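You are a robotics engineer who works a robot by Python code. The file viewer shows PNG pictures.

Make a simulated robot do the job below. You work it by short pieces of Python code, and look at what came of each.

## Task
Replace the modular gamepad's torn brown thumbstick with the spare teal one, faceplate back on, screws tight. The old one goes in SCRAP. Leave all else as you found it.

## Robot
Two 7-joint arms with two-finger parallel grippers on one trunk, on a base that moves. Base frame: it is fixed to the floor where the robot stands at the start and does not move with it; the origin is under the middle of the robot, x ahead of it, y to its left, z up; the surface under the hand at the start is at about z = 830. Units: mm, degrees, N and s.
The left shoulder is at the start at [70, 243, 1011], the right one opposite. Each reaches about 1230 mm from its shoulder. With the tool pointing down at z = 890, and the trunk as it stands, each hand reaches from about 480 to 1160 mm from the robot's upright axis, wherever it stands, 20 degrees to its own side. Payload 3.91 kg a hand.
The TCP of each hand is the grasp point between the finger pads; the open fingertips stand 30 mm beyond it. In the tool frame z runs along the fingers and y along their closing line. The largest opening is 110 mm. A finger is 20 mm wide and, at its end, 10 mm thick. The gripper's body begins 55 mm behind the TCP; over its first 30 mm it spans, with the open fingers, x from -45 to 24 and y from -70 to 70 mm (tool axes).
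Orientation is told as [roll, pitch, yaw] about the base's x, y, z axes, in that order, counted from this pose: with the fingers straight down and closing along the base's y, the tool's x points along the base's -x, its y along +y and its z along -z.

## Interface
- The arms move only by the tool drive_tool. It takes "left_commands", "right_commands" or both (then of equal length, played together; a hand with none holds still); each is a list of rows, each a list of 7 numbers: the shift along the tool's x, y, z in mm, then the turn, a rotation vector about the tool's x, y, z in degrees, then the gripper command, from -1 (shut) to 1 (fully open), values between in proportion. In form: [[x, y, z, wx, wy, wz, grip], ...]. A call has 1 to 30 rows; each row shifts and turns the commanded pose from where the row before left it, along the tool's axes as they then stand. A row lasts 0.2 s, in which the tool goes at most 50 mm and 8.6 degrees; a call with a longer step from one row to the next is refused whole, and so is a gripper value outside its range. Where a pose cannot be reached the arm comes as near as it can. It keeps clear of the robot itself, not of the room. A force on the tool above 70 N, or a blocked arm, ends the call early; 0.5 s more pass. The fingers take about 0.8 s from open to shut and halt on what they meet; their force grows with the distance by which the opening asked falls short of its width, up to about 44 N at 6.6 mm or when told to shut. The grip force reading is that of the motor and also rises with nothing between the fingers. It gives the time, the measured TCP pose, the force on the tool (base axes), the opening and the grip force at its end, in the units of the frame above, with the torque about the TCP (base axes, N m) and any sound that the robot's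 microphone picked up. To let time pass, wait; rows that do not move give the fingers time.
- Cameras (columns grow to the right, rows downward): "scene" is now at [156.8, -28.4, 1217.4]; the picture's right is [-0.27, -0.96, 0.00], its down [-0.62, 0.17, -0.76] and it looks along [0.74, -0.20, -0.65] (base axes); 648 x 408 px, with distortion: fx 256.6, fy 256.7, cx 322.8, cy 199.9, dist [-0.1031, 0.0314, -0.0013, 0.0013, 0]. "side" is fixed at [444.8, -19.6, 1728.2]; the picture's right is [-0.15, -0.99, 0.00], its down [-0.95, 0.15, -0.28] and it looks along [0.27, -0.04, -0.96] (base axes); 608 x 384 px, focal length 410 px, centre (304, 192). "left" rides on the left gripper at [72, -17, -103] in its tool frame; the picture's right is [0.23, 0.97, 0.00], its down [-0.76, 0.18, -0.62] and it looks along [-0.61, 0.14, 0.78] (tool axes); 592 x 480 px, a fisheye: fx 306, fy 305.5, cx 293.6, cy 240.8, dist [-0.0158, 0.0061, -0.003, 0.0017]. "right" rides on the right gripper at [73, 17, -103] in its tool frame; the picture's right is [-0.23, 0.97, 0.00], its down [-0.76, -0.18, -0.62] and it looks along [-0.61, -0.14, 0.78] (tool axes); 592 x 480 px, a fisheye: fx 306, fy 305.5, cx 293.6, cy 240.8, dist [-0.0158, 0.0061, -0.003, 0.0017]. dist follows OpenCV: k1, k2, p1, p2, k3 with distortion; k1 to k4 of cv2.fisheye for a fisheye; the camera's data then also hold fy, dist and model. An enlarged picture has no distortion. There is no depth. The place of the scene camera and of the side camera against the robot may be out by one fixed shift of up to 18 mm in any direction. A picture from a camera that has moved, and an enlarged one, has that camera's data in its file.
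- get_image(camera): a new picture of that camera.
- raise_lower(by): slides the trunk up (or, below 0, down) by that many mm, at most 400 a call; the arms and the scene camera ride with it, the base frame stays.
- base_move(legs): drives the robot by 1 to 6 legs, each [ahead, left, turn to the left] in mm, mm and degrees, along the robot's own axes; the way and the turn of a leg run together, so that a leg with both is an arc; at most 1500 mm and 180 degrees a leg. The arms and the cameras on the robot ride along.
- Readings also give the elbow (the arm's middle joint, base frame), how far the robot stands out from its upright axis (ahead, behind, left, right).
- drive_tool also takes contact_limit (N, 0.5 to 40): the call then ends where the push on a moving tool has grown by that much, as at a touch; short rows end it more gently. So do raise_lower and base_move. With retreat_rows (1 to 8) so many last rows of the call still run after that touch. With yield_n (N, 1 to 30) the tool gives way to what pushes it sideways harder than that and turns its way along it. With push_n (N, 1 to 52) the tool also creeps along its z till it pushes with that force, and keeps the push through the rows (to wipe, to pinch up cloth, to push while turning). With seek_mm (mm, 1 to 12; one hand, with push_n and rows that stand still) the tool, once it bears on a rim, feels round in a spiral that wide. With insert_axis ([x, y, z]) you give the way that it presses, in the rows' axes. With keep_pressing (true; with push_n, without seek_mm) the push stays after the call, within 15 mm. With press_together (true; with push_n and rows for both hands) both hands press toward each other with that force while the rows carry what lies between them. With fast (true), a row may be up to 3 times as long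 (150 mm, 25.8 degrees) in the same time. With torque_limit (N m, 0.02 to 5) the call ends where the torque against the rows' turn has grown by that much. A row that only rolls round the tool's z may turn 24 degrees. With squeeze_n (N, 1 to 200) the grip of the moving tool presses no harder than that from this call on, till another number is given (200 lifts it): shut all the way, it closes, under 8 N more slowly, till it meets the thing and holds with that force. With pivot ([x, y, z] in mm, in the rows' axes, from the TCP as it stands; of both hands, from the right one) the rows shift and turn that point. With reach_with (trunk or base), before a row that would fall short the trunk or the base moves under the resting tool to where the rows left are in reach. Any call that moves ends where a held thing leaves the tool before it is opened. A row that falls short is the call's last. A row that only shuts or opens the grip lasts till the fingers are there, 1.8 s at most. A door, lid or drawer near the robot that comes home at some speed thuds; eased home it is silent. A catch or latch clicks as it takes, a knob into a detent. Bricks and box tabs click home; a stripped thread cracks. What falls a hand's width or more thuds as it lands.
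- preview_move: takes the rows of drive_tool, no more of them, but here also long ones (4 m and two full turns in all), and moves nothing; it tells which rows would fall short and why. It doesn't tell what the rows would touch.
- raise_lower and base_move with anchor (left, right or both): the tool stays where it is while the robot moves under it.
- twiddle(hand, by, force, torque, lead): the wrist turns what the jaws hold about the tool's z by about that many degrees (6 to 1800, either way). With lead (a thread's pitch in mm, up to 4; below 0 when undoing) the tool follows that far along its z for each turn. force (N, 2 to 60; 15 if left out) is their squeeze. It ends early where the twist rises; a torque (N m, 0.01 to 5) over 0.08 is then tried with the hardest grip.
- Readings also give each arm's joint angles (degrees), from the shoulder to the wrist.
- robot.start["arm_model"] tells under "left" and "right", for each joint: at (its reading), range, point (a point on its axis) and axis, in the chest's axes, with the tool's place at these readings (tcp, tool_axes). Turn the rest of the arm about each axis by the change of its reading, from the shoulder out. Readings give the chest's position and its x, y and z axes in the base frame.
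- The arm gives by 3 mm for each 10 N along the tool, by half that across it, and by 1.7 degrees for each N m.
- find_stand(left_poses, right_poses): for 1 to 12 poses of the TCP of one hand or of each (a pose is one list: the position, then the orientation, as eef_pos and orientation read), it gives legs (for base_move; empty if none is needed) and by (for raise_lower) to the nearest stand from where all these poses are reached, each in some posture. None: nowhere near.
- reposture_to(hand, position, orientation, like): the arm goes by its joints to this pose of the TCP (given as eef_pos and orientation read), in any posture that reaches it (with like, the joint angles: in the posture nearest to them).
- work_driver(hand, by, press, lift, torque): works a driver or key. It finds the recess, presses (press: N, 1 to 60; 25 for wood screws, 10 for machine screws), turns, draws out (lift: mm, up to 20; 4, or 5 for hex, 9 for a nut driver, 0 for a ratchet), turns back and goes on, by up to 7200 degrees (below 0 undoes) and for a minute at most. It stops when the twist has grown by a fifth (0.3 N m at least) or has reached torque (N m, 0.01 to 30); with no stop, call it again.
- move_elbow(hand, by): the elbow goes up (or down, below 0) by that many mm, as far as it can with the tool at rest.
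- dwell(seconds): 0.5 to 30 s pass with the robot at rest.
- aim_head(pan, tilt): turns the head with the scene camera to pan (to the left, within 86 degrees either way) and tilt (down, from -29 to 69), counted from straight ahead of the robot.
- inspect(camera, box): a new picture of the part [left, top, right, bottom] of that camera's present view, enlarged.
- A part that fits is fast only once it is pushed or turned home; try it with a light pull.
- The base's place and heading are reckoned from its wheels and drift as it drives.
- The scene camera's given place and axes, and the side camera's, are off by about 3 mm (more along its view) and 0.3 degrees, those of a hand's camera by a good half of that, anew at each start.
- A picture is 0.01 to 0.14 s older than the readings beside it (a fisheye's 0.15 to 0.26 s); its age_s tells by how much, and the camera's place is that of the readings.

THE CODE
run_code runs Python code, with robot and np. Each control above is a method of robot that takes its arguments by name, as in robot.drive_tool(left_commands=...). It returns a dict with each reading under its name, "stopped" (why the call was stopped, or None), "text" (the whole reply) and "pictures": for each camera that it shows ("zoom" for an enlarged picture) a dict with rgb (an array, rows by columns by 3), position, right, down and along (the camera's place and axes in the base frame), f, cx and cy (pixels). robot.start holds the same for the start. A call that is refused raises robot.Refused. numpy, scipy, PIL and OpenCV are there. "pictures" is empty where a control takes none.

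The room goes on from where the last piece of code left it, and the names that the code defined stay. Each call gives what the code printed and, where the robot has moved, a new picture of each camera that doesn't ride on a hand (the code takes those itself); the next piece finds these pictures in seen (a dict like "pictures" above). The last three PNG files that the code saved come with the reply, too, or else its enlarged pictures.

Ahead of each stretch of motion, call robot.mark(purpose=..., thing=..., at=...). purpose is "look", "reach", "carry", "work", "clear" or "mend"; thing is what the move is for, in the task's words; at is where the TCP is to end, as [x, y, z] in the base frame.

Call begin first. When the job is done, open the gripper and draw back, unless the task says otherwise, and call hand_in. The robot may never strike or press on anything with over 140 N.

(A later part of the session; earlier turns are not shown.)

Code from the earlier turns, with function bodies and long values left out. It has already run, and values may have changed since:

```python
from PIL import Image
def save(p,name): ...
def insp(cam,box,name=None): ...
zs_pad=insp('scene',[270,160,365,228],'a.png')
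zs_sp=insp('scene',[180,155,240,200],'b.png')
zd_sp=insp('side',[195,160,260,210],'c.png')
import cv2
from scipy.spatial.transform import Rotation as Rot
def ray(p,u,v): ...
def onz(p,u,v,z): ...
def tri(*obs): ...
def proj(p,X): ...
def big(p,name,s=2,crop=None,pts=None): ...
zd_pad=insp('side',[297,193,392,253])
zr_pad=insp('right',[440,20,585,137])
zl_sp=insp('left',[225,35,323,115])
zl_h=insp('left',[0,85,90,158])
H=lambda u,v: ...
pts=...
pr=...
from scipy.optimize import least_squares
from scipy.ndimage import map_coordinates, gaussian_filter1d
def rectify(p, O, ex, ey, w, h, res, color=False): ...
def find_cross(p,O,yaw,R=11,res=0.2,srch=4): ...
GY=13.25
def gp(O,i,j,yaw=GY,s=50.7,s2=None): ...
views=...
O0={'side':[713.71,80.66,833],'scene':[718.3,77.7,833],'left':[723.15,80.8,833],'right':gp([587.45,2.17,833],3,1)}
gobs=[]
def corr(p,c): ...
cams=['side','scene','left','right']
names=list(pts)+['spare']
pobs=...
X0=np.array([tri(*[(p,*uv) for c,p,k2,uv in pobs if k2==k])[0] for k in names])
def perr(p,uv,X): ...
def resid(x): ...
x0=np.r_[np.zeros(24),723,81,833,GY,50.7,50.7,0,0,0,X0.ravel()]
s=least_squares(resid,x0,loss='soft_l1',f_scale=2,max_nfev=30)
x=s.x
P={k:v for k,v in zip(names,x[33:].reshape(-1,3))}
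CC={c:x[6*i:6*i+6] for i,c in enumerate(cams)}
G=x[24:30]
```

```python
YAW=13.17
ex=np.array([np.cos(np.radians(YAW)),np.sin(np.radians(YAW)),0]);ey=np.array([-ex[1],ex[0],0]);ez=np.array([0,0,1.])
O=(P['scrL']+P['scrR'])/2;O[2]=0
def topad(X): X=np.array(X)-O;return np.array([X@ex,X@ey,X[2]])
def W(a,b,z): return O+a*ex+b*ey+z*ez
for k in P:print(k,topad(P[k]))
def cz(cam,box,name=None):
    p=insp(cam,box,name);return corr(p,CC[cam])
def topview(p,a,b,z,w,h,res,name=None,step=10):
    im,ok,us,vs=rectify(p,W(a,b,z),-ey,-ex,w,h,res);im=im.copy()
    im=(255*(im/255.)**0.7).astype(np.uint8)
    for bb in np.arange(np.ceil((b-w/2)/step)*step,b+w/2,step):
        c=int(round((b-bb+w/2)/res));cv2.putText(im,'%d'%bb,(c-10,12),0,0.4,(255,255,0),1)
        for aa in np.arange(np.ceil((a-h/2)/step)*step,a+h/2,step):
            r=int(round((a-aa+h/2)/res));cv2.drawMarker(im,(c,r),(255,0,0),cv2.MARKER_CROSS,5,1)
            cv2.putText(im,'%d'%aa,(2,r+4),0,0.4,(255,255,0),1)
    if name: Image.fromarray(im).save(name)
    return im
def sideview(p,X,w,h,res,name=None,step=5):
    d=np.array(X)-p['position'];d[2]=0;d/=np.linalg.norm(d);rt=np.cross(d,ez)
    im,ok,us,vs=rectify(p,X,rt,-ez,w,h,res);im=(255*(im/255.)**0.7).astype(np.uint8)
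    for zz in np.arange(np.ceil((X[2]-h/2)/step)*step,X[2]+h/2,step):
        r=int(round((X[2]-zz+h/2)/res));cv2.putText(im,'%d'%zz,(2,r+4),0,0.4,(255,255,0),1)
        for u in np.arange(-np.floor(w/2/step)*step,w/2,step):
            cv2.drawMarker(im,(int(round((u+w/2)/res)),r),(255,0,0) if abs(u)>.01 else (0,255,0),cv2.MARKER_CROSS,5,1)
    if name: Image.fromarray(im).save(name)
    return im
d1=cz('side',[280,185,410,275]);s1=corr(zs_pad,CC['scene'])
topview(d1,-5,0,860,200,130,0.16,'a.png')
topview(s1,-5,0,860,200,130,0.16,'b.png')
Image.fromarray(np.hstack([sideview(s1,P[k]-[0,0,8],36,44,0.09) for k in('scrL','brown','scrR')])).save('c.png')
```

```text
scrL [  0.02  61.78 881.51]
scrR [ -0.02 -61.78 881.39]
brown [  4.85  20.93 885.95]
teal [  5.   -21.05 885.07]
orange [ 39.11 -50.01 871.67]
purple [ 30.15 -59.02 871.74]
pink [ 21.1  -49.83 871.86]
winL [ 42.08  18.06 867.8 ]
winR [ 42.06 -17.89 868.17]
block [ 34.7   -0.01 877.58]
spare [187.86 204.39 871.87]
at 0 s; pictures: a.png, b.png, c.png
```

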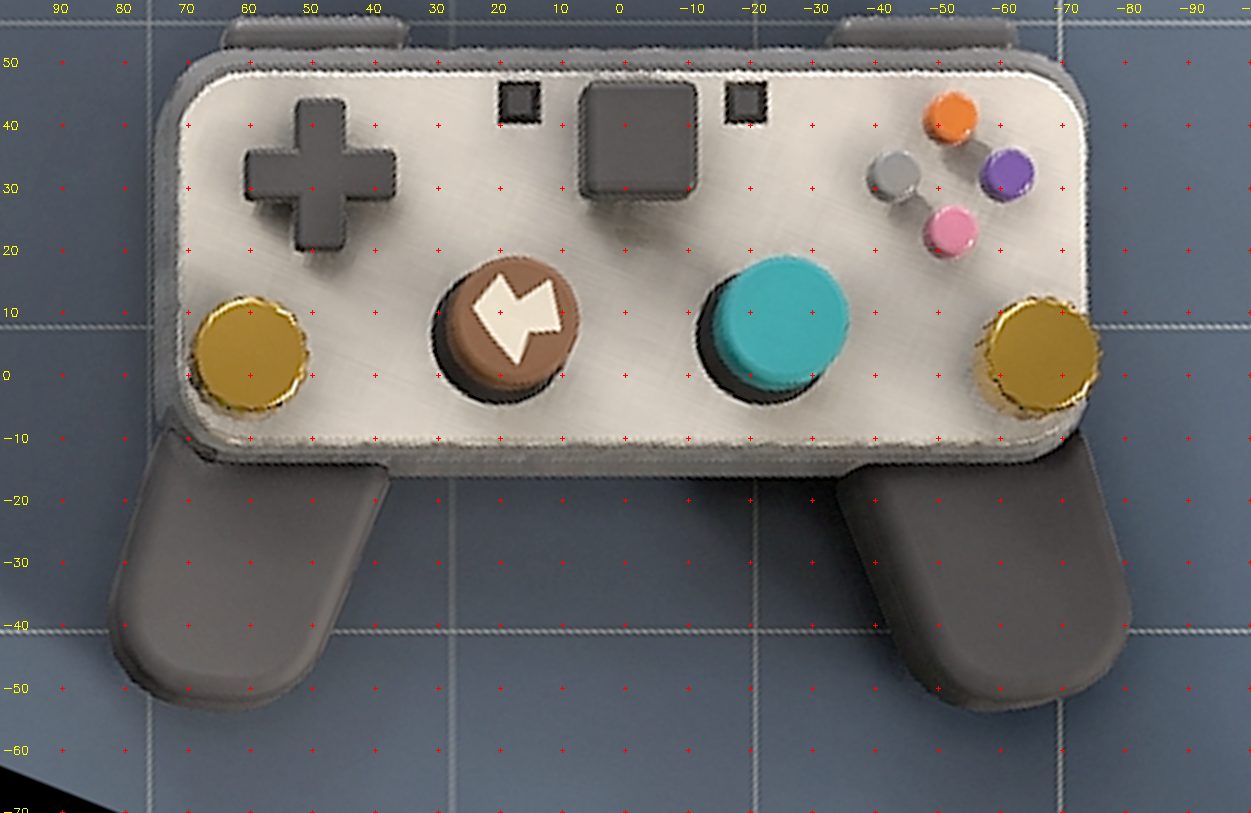

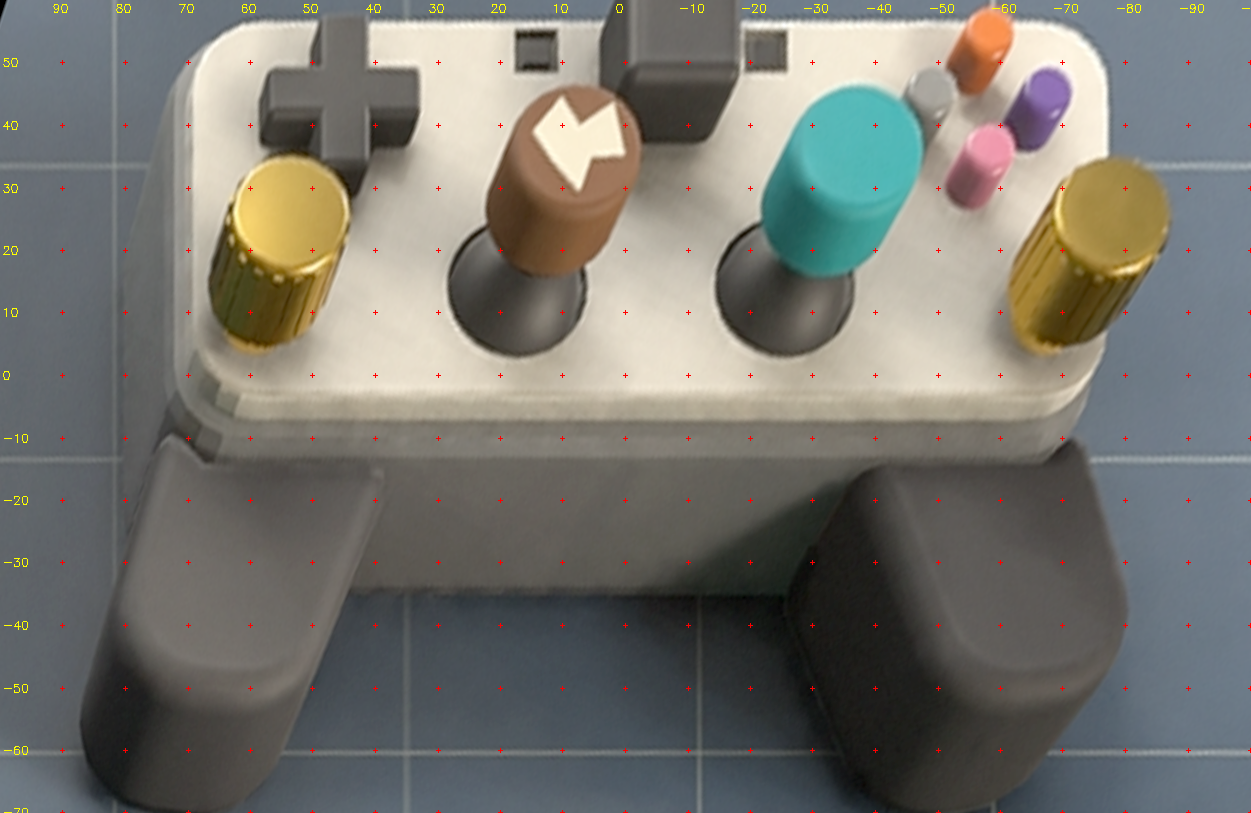

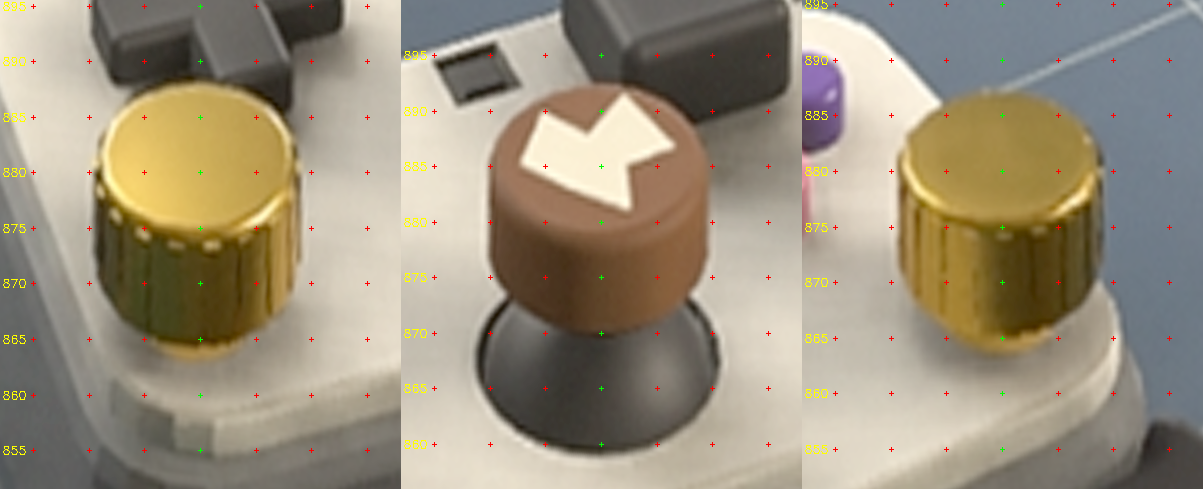

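```python
R0=np.diag([-1.,1,-1])
def Rof(rpy): return Rot.from_euler('xyz',rpy,degrees=True).as_matrix()@R0
def rpy(R): return Rot.from_matrix(R@R0.T).as_euler('xyz',degrees=True)
def Rdown(yaw): return Rof([0,0,yaw])
st=robot.start
def pose(h,r=None):
    r=r or st
    return np.array(r[h+'_eef_pos'],float),Rof(r[h+'_orientation'])
def boxpts(lo,hi,n=12):
    out=[]
    for ax in range(3):
        o=[i for i in range(3) if i!=ax]
        for u in (lo[o[0]],hi[o[0]]):
            for v in (lo[o[1]],hi[o[1]]):
                for t in np.linspace(lo[ax],hi[ax],n):
                    q=np.zeros(3);q[ax]=t;q[o[0]]=u;q[o[1]]=v;out.append(q)
    return np.array(out)
mp=np.vstack([boxpts([-45,-70,-85],[24,70,-55]),boxpts([-10,55,-50],[10,65,30]),boxpts([-10,-65,-50],[10,-55,30]),[[72,17,-103]]])
p_,R_=pose('right');q=cz('scene',[350,0,550,126]);big(q,'a.png',pts=proj(q,p_+mp@R_.T))
q=cz('side',[430,90,608,230]);big(q,'b.png',pts=proj(q,p_+mp@R_.T))
p_,R_=pose('left');q=cz('scene',[70,0,280,135]);big(q,'c.png',pts=proj(q,p_+mp@R_.T))
def onerow(p0,Ra,p1,Rb,g):
    return list(Ra.T@(p1-p0))+list(np.degrees(Rot.from_matrix(Ra.T@Rb).as_rotvec()))+[g]
for tilt in (50,60):
    Rh=Rof([0,-tilt,YAW+18]);ph=W(-27,-59.4,850)-30*Rh[:,2]
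    print(Rh[:,2],ph)
    r=robot.preview_move(right_commands=[onerow(*pose('right'),ph,Rh,0)],left_commands=[onerow(*pose('left'),W(0,-62,903.5),Rdown(YAW-30),-0.4)])
    print(r['text'])
```

```text
[ 0.66  0.4  -0.64] [ 572.56 -201.86  869.28]
right hand would fall short: row 1 (row 1: joint 4 at its end (1 is at the shoulder); short by 34.0 mm and 7.0 degrees; the last pose is in reach with the trunk moved by 100.0 mm; with reach_with the robot looks for a place from which the rows are in reach)
[ 0.74  0.45 -0.5 ] [ 569.99 -203.41  865.  ]
right hand would fall short: row 1 (row 1: joint 4 at its end (1 is at the shoulder); short by 64.0 mm and 15.0 degrees; the last pose is in reach with the trunk moved by 150.0 mm; with reach_with the robot looks for a place from which the rows are in reach)
at 0 s; pictures: scene, side, a.png, b.png, c.png
```

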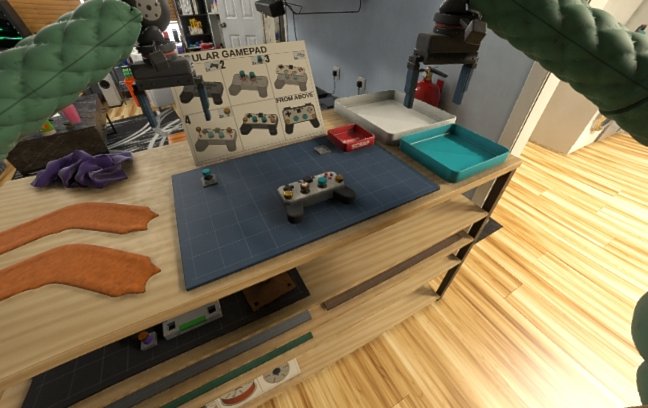

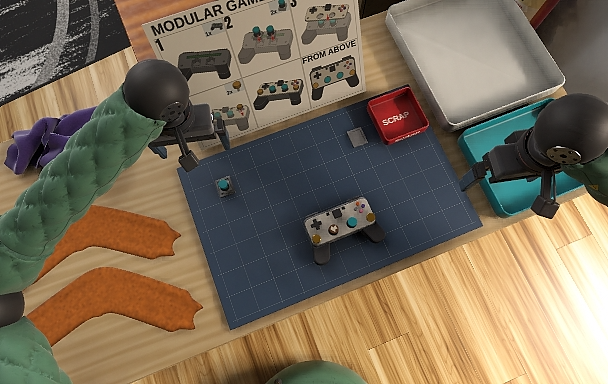

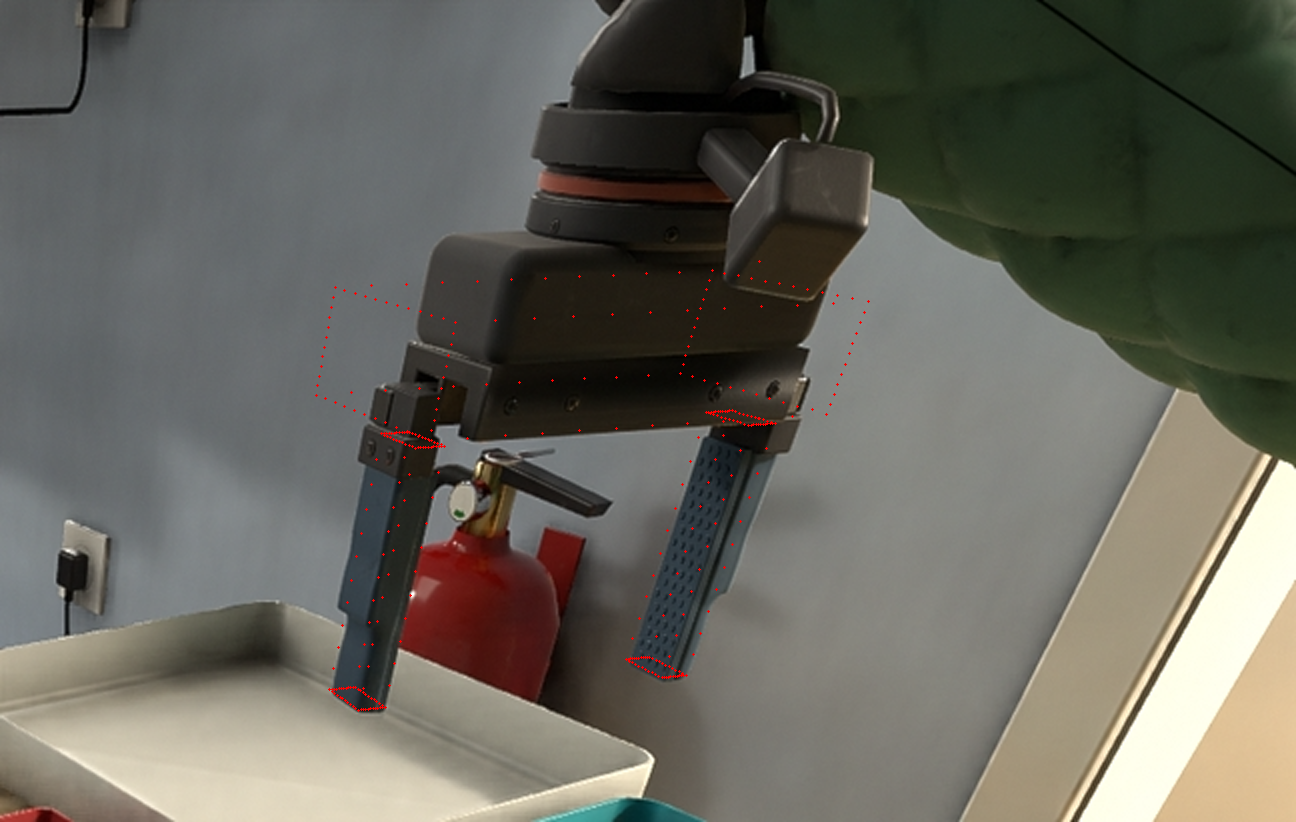

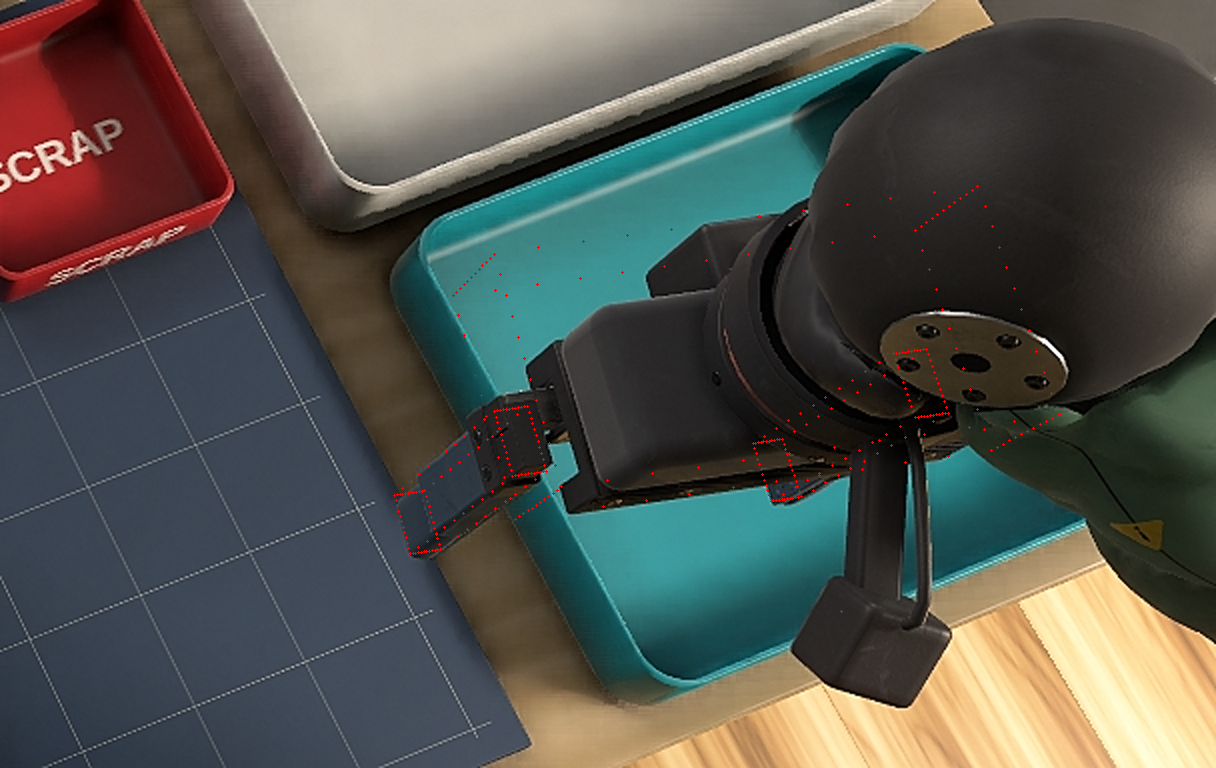

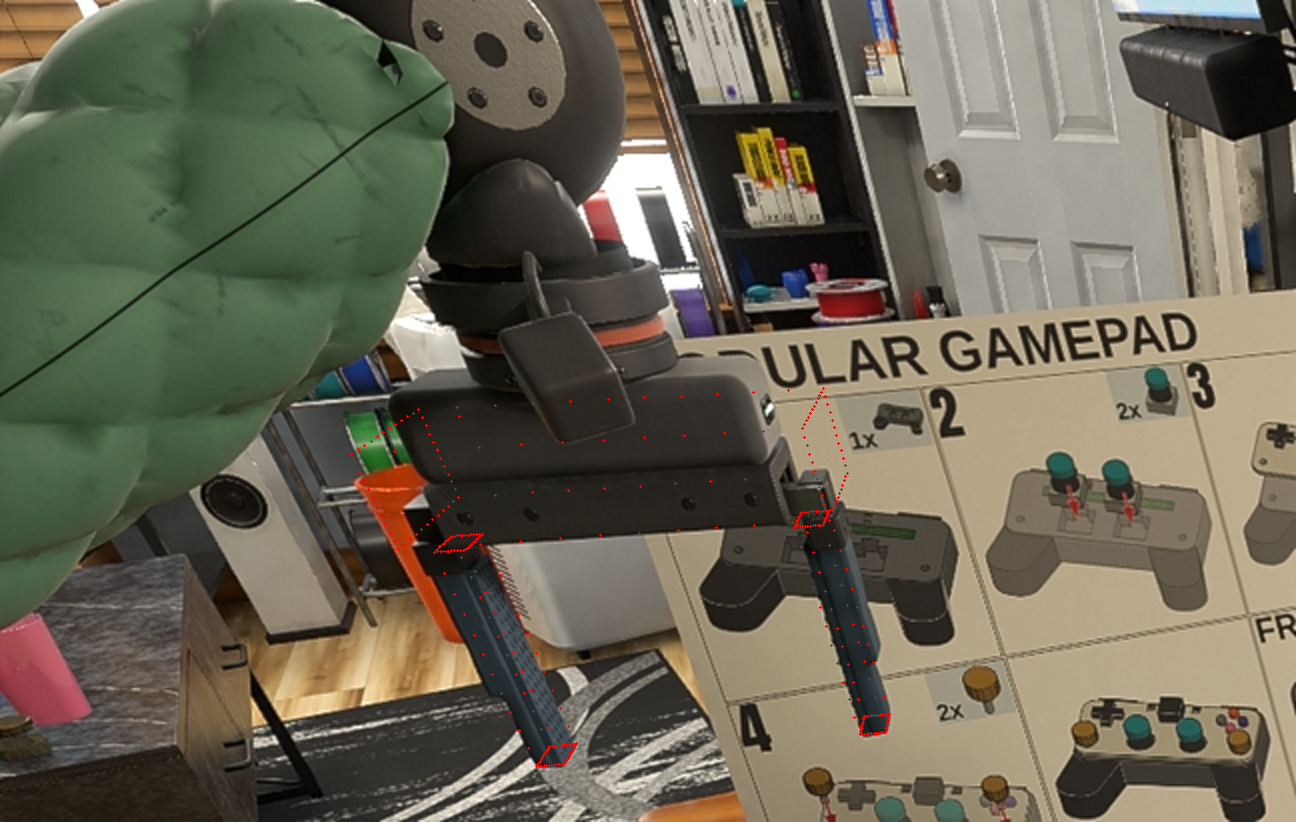

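```python
from scipy.spatial.transform import Slerp
GR={'left':1.0,'right':1.0}
def gw(w): return float(np.clip(w/55.-1,-1,1))
def upd(r,show=True):
    global st
    st=r
    if show:
        print('t',r['time_s'],'stopped:',r['stopped'])
        for h in('left','right'):
            print(' ',h,'pad',topad(r[h+'_eef_pos']),'ori',r[h+'_orientation'],'F',r[h+'_wrist_force'],'T',r[h+'_ft_torque'],'w',r[h+'_grip_width'],'gf',r[h+'_finger_force'])
        for l in r['text'].split('\n'):
            if not l.startswith(('left_','right_','time_s','trunk','robot x','stands','chest','head')): print('  |',l)
    return r
def plan(h,wps,g=None,v=36,wv=7,rad=25,n=None,gspan=(0,0.8)):
    """wps: list of (pos,R); rounded corners, eased ends. returns rows"""
    p0,Ra=pose(h);Ps=[p0]+[np.array(w[0],float) for w in wps];Rs=[Ra]+[w[1] for w in wps]
    L=[max(np.linalg.norm(Ps[i+1]-Ps[i]),np.degrees(Rot.from_matrix(Rs[i].T@Rs[i+1]).magnitude())*v/wv,1e-3) for i in range(len(wps))]
    S=np.r_[0,np.cumsum(L)];Ps=np.array(Ps);sl=Slerp(S,Rot.from_matrix(np.array(Rs)))
    def lin(s): return np.array([np.interp(s,S,Ps[:,k]) for k in range(3)])
    def pos(s):
        for i in range(1,len(S)-1):
            r_=min(rad,L[i-1]/2,L[i]/2)
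            if abs(s-S[i])<r_:
                t=(s-S[i]+r_)/(2*r_);return (1-t)**2*lin(S[i]-r_)+2*t*(1-t)*Ps[i]+t*t*lin(S[i]+r_)
        return lin(s)
    if n is None: n=int(np.ceil(S[-1]/v))+2
    wt=np.array([min(1,(i+1)/3,(n-i)/3) for i in range(n)]);ss=np.cumsum(wt)/wt.sum()*S[-1];ss[-1]=S[-1]
    g0=GR[h];g1=g0 if g is None else g
    rows=[];pp,RR=p0,Ra
    for i,s_ in enumerate(ss):
        q=pos(s_);Rq=sl(min(s_,S[-1])).as_matrix();f=np.clip(((i+1)/n-gspan[0])/(gspan[1]-gspan[0]),0,1)
        rows.append([float(a) for a in onerow(pp,RR,q,Rq,g0+(g1-g0)*f)]);pp,RR=q,Rq
    return rows
def drive(left=None,right=None,**kw):
    a={}
    if left is not None: a['left_commands']=left
    if right is not None: a['right_commands']=right
    r=robot.drive_tool(**a,**kw)
    if left is not None: GR['left']=left[-1][6]
    if right is not None: GR['right']=right[-1][6]
    return upd(r)
def mark(purpose,thing,at): robot.mark(purpose=purpose,thing=thing,at=[float(a) for a in at])
Rh=Rof([0,-57,YAW+18]);ph=W(-27,-59.4,850.5)-30*Rh[:,2]
mark('reach','gamepad',ph)
upd(robot.raise_lower(by=170,anchor='both'))
print(st['text'])
rl=plan('left',[(W(0,61.8,935),Rdown(YAW))],gw(32),n=14)
rr=plan('right',[(ph-45*Rh[:,2]+[0,0,20],Rh),(ph-28*Rh[:,2],Rh)],gw(56),n=14)
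print(np.array(rr))
print(robot.preview_move(left_commands=rl+[[0,0,30,0,0,0,0]],right_commands=rr+[[0,0,28,0,0,0,0]])['text'])
```

```text
t 3.1 stopped: None
  left pad [ 234.08  222.08 1015.6 ] ori [0.1, 0.1, 0.0] F [-0.9, -0.1, -0.1] T [0.01, 0.0, 0.0] w 110.0 gf 0.0
  right pad [ -42.26 -258.81 1059.2 ] ori [0.1, 0.0, -0.1] F [0.3, -1.1, 0.3] T [-0.01, -0.01, 0.0] w 110.1 gf 0.1
time_s: 3.1
left_eef_pos: [782.3, 143.6, 1015.6]
left_orientation: [0.1, 0.1, 0.0]
left_wrist_force: [-0.9, -0.1, -0.1]
left_ft_torque: [0.01, 0.0, 0.0]
left_grip_width: 110.0
left_finger_force: 0.0
left_joint angles: [75.6, 38.0, -67.1, 102.6, 81.3, -105.7, 61.1]
left_elbow: [508.6, 550.2, 1081.6]
right_eef_pos: [622.8, -387.6, 1059.2]
right_orientation: [0.1, 0.0, -0.1]
right_wrist_force: [0.3, -1.1, 0.3]
right_ft_torque: [-0.01, -0.01, 0.0]
right_grip_width: 110.1
right_finger_force: 0.1
right_joint angles: [79.5, 71.3, -68.5, 122.7, -86.9, 101.3, -129.0]
right_elbow: [276.6, -743.2, 1154.3]
trunk travel left (down, up): [-626.0, 314.0]
robot x, y, heading: [1.5, -2.8, -0.1]
stands out: [843.0, 270.0, 640.0, 835.0]
chest position: [11.2, -2.6, 1177.7]
chest axes: [[1.0, 0.0, -0.0091], [0.0, 1.0, 0.0018], [0.0091, -0.0018, 1.0]]
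head pan, tilt: [-15.4, 39.7]
[[ 2.58  5.02  4.52 -0.47 -1.69 -0.87  0.91]
 [ 5.28 10.05  8.97 -0.94 -3.39 -1.75  0.82]
 [ 8.25 15.11 13.22 -1.41 -5.08 -2.62  0.74]
 [ 8.71 15.18 12.84 -1.41 -5.08 -2.62  0.65]
 [ 9.13 15.27 12.43 -1.41 -5.08 -2.62  0.56]
 [ 9.51 15.4  11.98 -1.41 -5.08 -2.62  0.47]
 [ 9.85 15.55 11.5  -1.41 -5.08 -2.62  0.39]
 [10.13 15.73 11.   -1.41 -5.08 -2.62  0.3 ]
 [10.36 15.94 10.49 -1.41 -5.08 -2.62  0.21]
 [10.53 16.16  9.95 -1.41 -5.08 -2.62  0.12]
 [10.64 16.41  9.42 -1.41 -5.08 -2.62  0.04]
 [11.17 13.77 12.06 -1.31 -4.7  -2.43  0.02]
 [ 9.92  1.69 15.56  0.    0.    0.    0.02]
 [ 5.2  -0.    8.65  0.    0.    0.    0.02]]
right hand would fall short: row 10, 11, 12 (row 10: joint 4 at its end (1 is at the shoulder); short by 23.0 mm and 6.0 degrees; another posture of the arm reaches the last pose; with reach_with the robot looks for a place from which the rows are in reach)
at 3 s; pictures: scene, side
```

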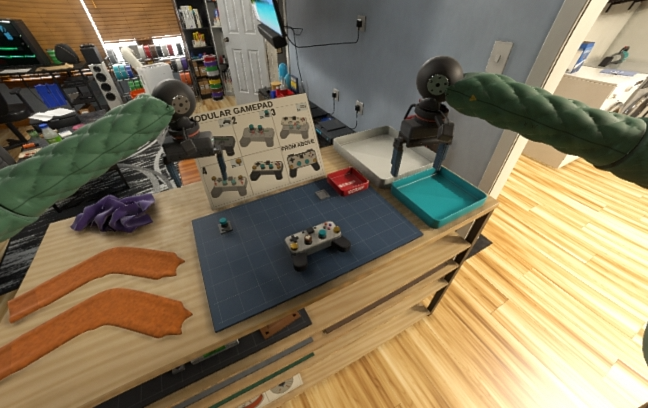

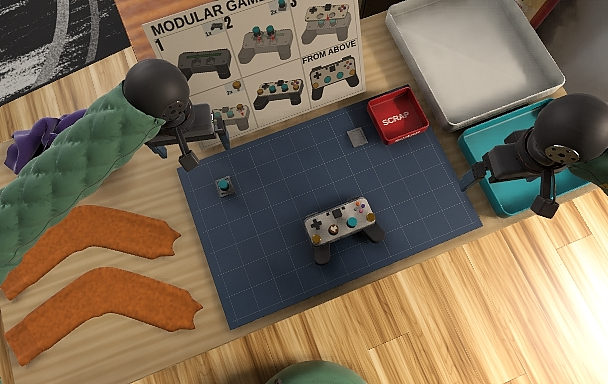

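```python
Rh=Rof([0,-56,YAW+18]);ph=W(-27,-59.4,850.5)-30*Rh[:,2]
Rv=Rof([0,-44,YAW+18]);pv=W(-27,-59.4,895)-30*Rv[:,2]
rl=plan('left',[(W(0,61.8,945),Rdown(YAW)),(W(0,61.8,923),Rdown(YAW))],gw(30),n=14)
rr=plan('right',[(pv,Rv),(ph,Rh)],gw(54),n=14)
t=robot.preview_move(left_commands=rl,right_commands=rr)['text'];print(t)
if 'short' not in t or 'no row' in t.lower():
    mark('reach','gamepad handle and left screw',ph)
    drive(rl,rr)
    for cam in ['left','right']:
        globals()['h_'+cam]=robot.get_image(camera=cam)['pictures'][cam]
    Image.fromarray(np.hstack([h_left['rgb'],h_right['rgb']])).save('a.png')
    print(st['left_joint angles'],st['right_joint angles'],st['right_elbow'])
```

```text
every row is in reach
t 7.0 stopped: None
  left pad [ -1.89  62.03 925.7 ] ori [0.0, -0.2, 13.1] F [0.1, 0.0, -0.2] T [-0.04, -0.03, 0.0] w 30.9 gf 0.0
  right pad [-52.83 -66.54 869.  ] ori [0.0, -55.9, 31.1] F [0.3, 0.7, -0.1] T [-0.01, -0.02, 0.01] w 55.3 gf 0.1
  | left joints allow a turn about the tool's z of: [270.0, -70.0]
  | right joints allow a turn about the tool's z of: [340.0, -50.0]
[75.9, 24.6, -82.5, 118.4, 78.8, -97.3, 105.2] [41.6, 69.8, -69.1, 141.9, -164.5, 47.6, -122.0] [225.9, -739.3, 1024.6]
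at 7 s; pictures: scene, side, a.png
```

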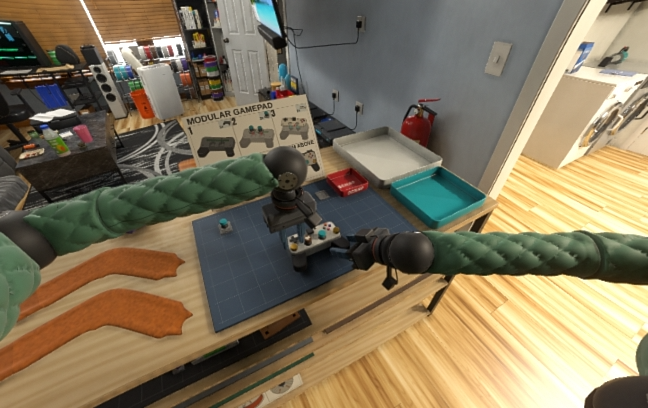

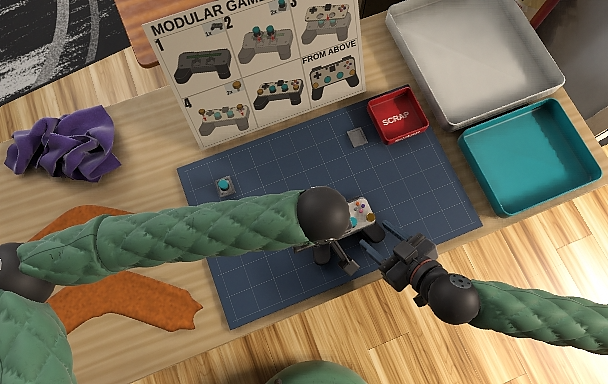

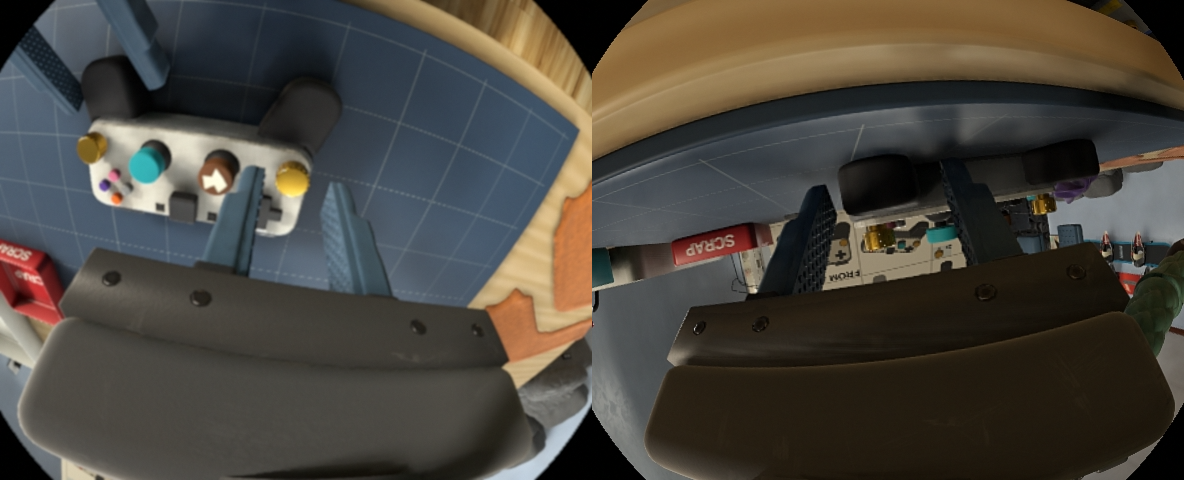

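```python
def GP(i,j): return gp(G[:3],i,j,G[3],G[4],G[5])
def gridfit(ps,c0,sp=2.0,sr=0.3,verbose=True):
    ob=[]
    for p in ps:
        q=corr(p,c0)
        for i in range(-5,3):
            for j in range(-7,3):
                if (GP(i,j)-q['position'])@q['along']<20: continue
                uv=find_cross(q,GP(i,j),G[3],R=9,srch=3.5)
                if uv is not None: ob.append((p,GP(i,j),uv))
    def f(c):
        ca={id(p):corr(p,c) for p in ps}
        return np.r_[np.concatenate([perr(ca[id(p)],uv,X)/0.15 for p,X,uv in ob]),(c-c0)[:3]/sp,(c-c0)[3:]/sr]
    if len(ob)<1: print('no grid');return c0
    s=least_squares(f,c0.copy(),loss='soft_l1',f_scale=1.5)
    if verbose:
        e=np.array([topad(onz(corr(p,c0),*uv,G[2]))-topad(X) for p,X,uv in ob])
        print('n',len(ob),'rms',np.sqrt(np.mean(s.fun**2)).round(2),'c',s.x,'prior err on mat',np.median(e,0))
    return s.x
def fingers(h,r=None):
    r=r or st;p_,R_=pose(h,r);w=r[h+'_grip_width']/2
    m=np.vstack([boxpts([-10,w,5],[10,w+10,30],8),boxpts([-10,-w-10,5],[10,-w,30],8)])
    return p_+m@R_.T
def circ(X,r,n=36): 
    t=np.linspace(0,2*np.pi,n,endpoint=False);return np.array(X)+r*np.stack([np.cos(t),np.sin(t),0*t],1)
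def scenefit():
    CC['scene']=gridfit([insp('scene',b) for b in ([190,200,300,270],[200,255,320,332],[280,180,420,268])],CC['scene'])
scenefit()
cl=gridfit([h_left,insp('left',[330,50,510,220]),insp('left',[170,0,330,130])],CC['left'],1.5,0.2)
q=corr(insp('left',[215,110,370,240]),cl)
big(q,'a.png',pts=proj(q,np.vstack([fingers('left'),circ(P['scrL'],9)])))
q=cz('side',[330,200,420,270]);big(q,'b.png',pts=proj(q,fingers('right')))
q=cz('scene',[270,210,365,275]);big(q,'c.png',pts=proj(q,np.vstack([fingers('left'),fingers('right'),circ(P['scrL'],9),circ(P['scrR'],9)])))
print(st['text'])
```

```text
n 33 rms 0.42 c [12.57  0.33 -3.42  0.13 -0.11  0.35] prior err on mat [0.23 0.07 0.  ]
n 19 rms 0.95 c [-0.16 -1.24 -0.18  0.01 -0.07  0.04] prior err on mat [-0.21  0.8   0.  ]
time_s: 7.0
left_eef_pos: [589.0, -66.0, 925.7]
left_orientation: [0.0, -0.2, 13.1]
left_wrist_force: [0.1, 0.0, -0.2]
left_ft_torque: [-0.04, -0.03, 0.0]
left_grip_width: 30.9
left_finger_force: 0.0
left_joint angles: [75.9, 24.6, -82.5, 118.4, 78.8, -97.3, 105.2]
left_elbow: [563.8, 435.8, 1062.8]
right_eef_pos: [568.7, -202.8, 869.0]
right_orientation: [0.0, -55.9, 31.1]
right_wrist_force: [0.3, 0.7, -0.1]
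right_ft_torque: [-0.01, -0.02, 0.01]
right_grip_width: 55.3
right_finger_force: 0.1
right_joint angles: [41.6, 69.8, -69.1, 141.9, -164.5, 47.6, -122.0]
right_elbow: [225.9, -739.3, 1024.6]
left joints allow a turn about the tool's z of: [270.0, -70.0]
right joints allow a turn about the tool's z of: [340.0, -50.0]
trunk travel left (down, up): [-626.0, 314.0]
robot x, y, heading: [1.5, -2.8, -0.1]
stands out: [668.0, 270.0, 509.0, 823.0]
chest position: [9.0, -3.6, 1179.9]
chest axes: [[1.0, -0.0001, -0.0078], [0.0001, 1.0, 0.0027], [0.0078, -0.0027, 1.0]]
head pan, tilt: [-15.4, 39.7]
at 7 s; pictures: a.png, b.png, c.png
```

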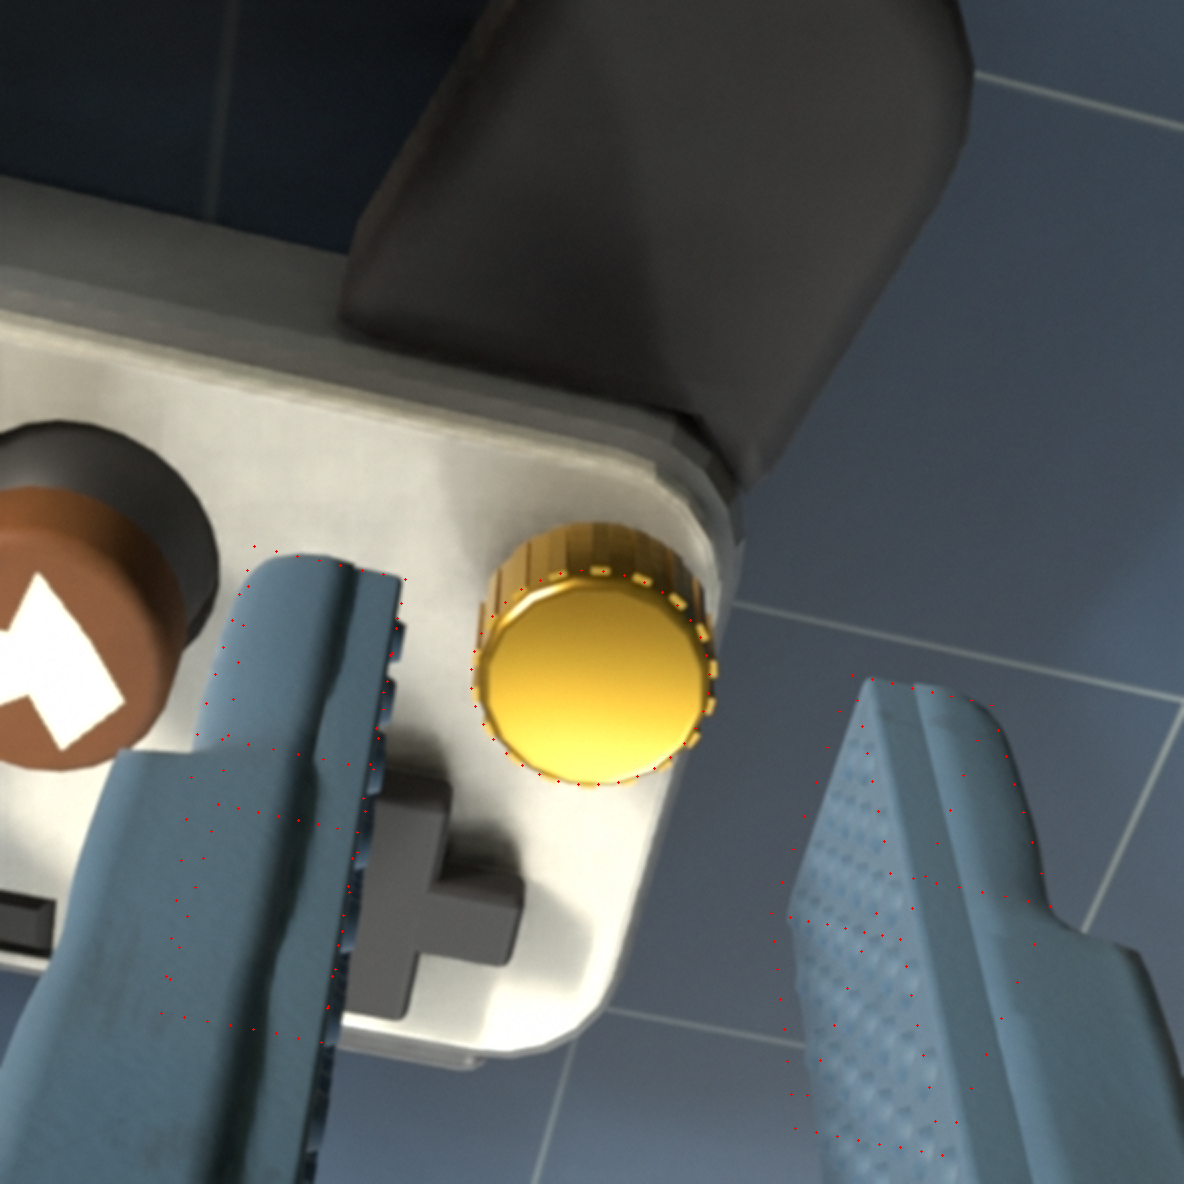

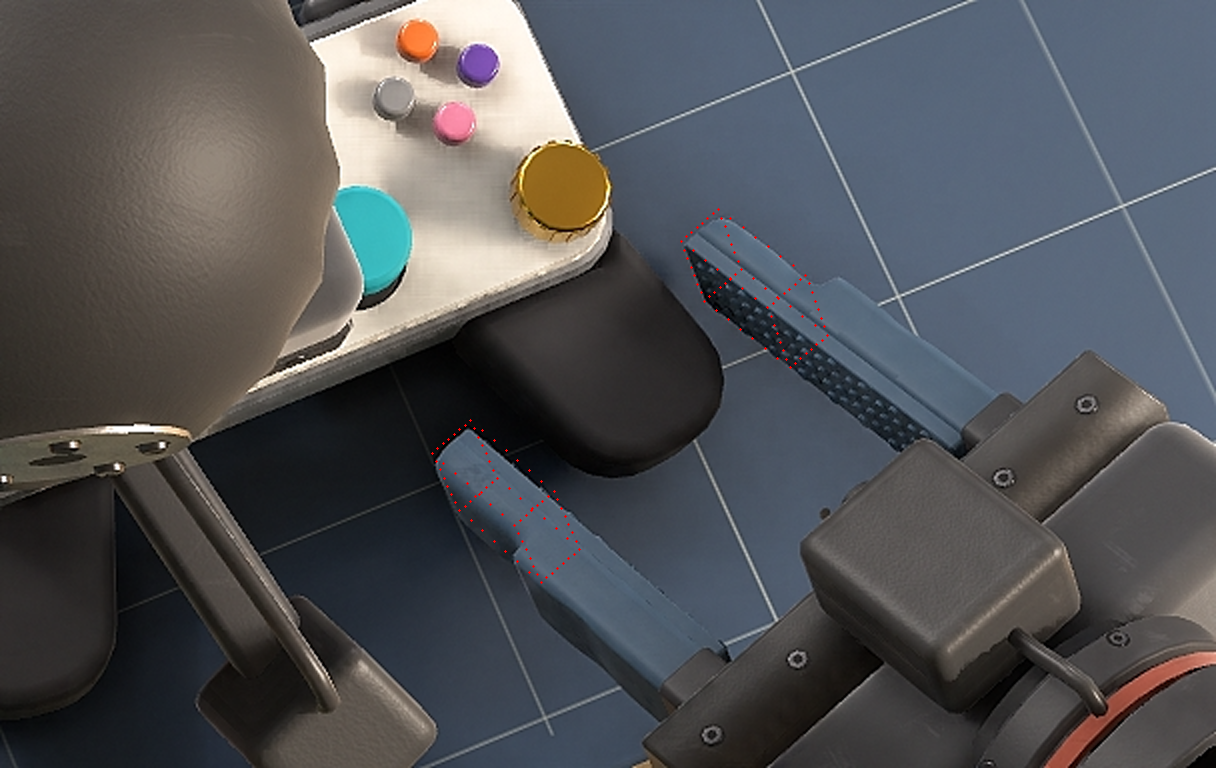

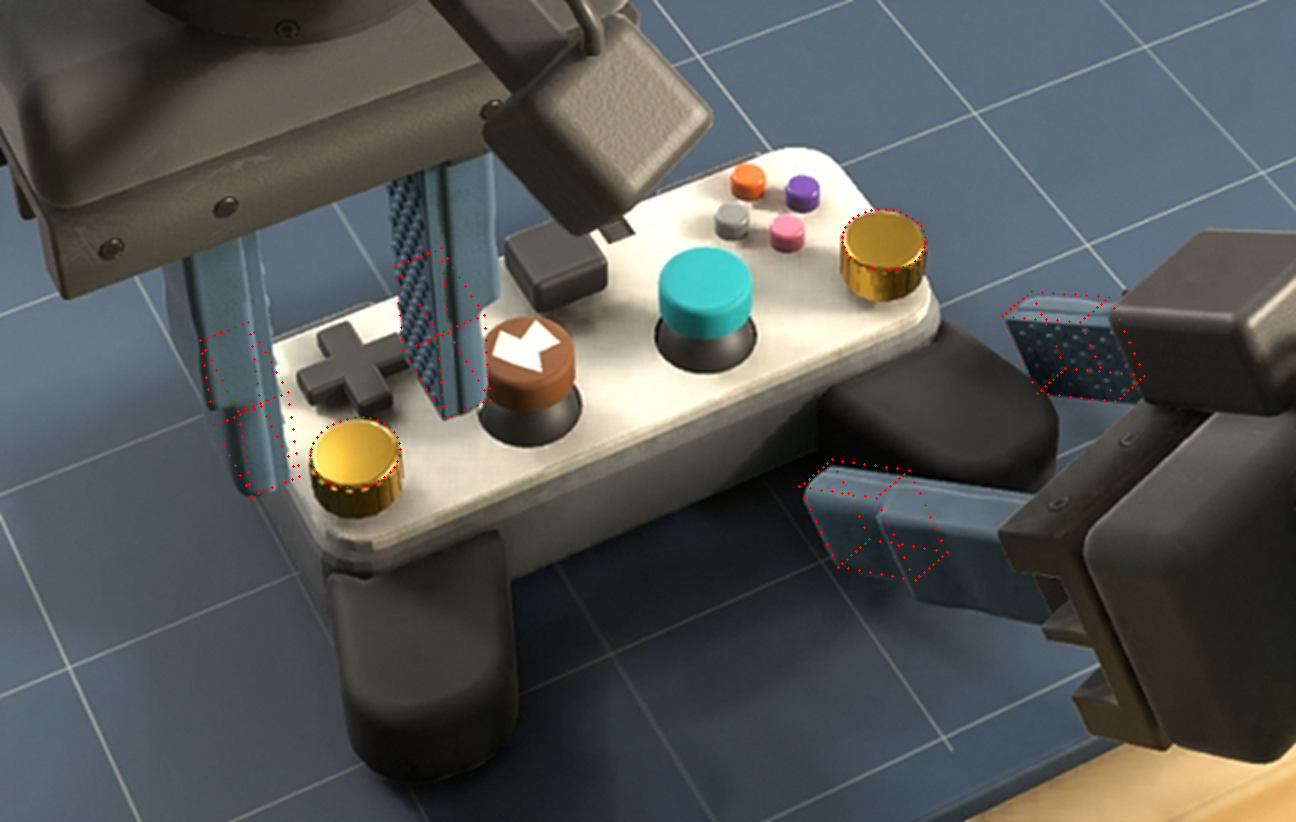

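```python
ph=W(-25,-59.6,850.5)-30*Rh[:,2]
mark('reach','gamepad handle',ph)
rr=plan('right',[(ph,Rh)],gw(44),n=2)+[[0,0,0,0,0,0,-1]]
drive(right=rr,squeeze_n=35)
tgt=W(0,61.6,903.8)
q=corr(insp('left',[215,110,370,240]),cl)
big(q,'a.png',pts=proj(q,np.vstack([circ(P['scrL'],9)])))
q=cz('scene',[270,210,365,275]);big(q,'c.png',pts=proj(q,np.vstack([circ(P['scrL'],9),circ(P['scrR'],9)])))
```

```text
t 8.2 stopped: None
  left pad [ -1.89  62.03 925.6 ] ori [0.0, -0.2, 13.1] F [-0.3, -0.6, -0.1] T [-0.04, 0.03, 0.02] w 30.9 gf 0.0
  right pad [-49.36 -68.38 867.2 ] ori [-0.2, -56.2, 31.1] F [-0.7, -2.3, 1.4] T [-0.11, -0.13, -0.12] w 35.9 gf 32.2
  | right joints allow a turn about the tool's z of: [330.0, -50.0]
at 8 s; pictures: scene, side, a.png, c.png
```

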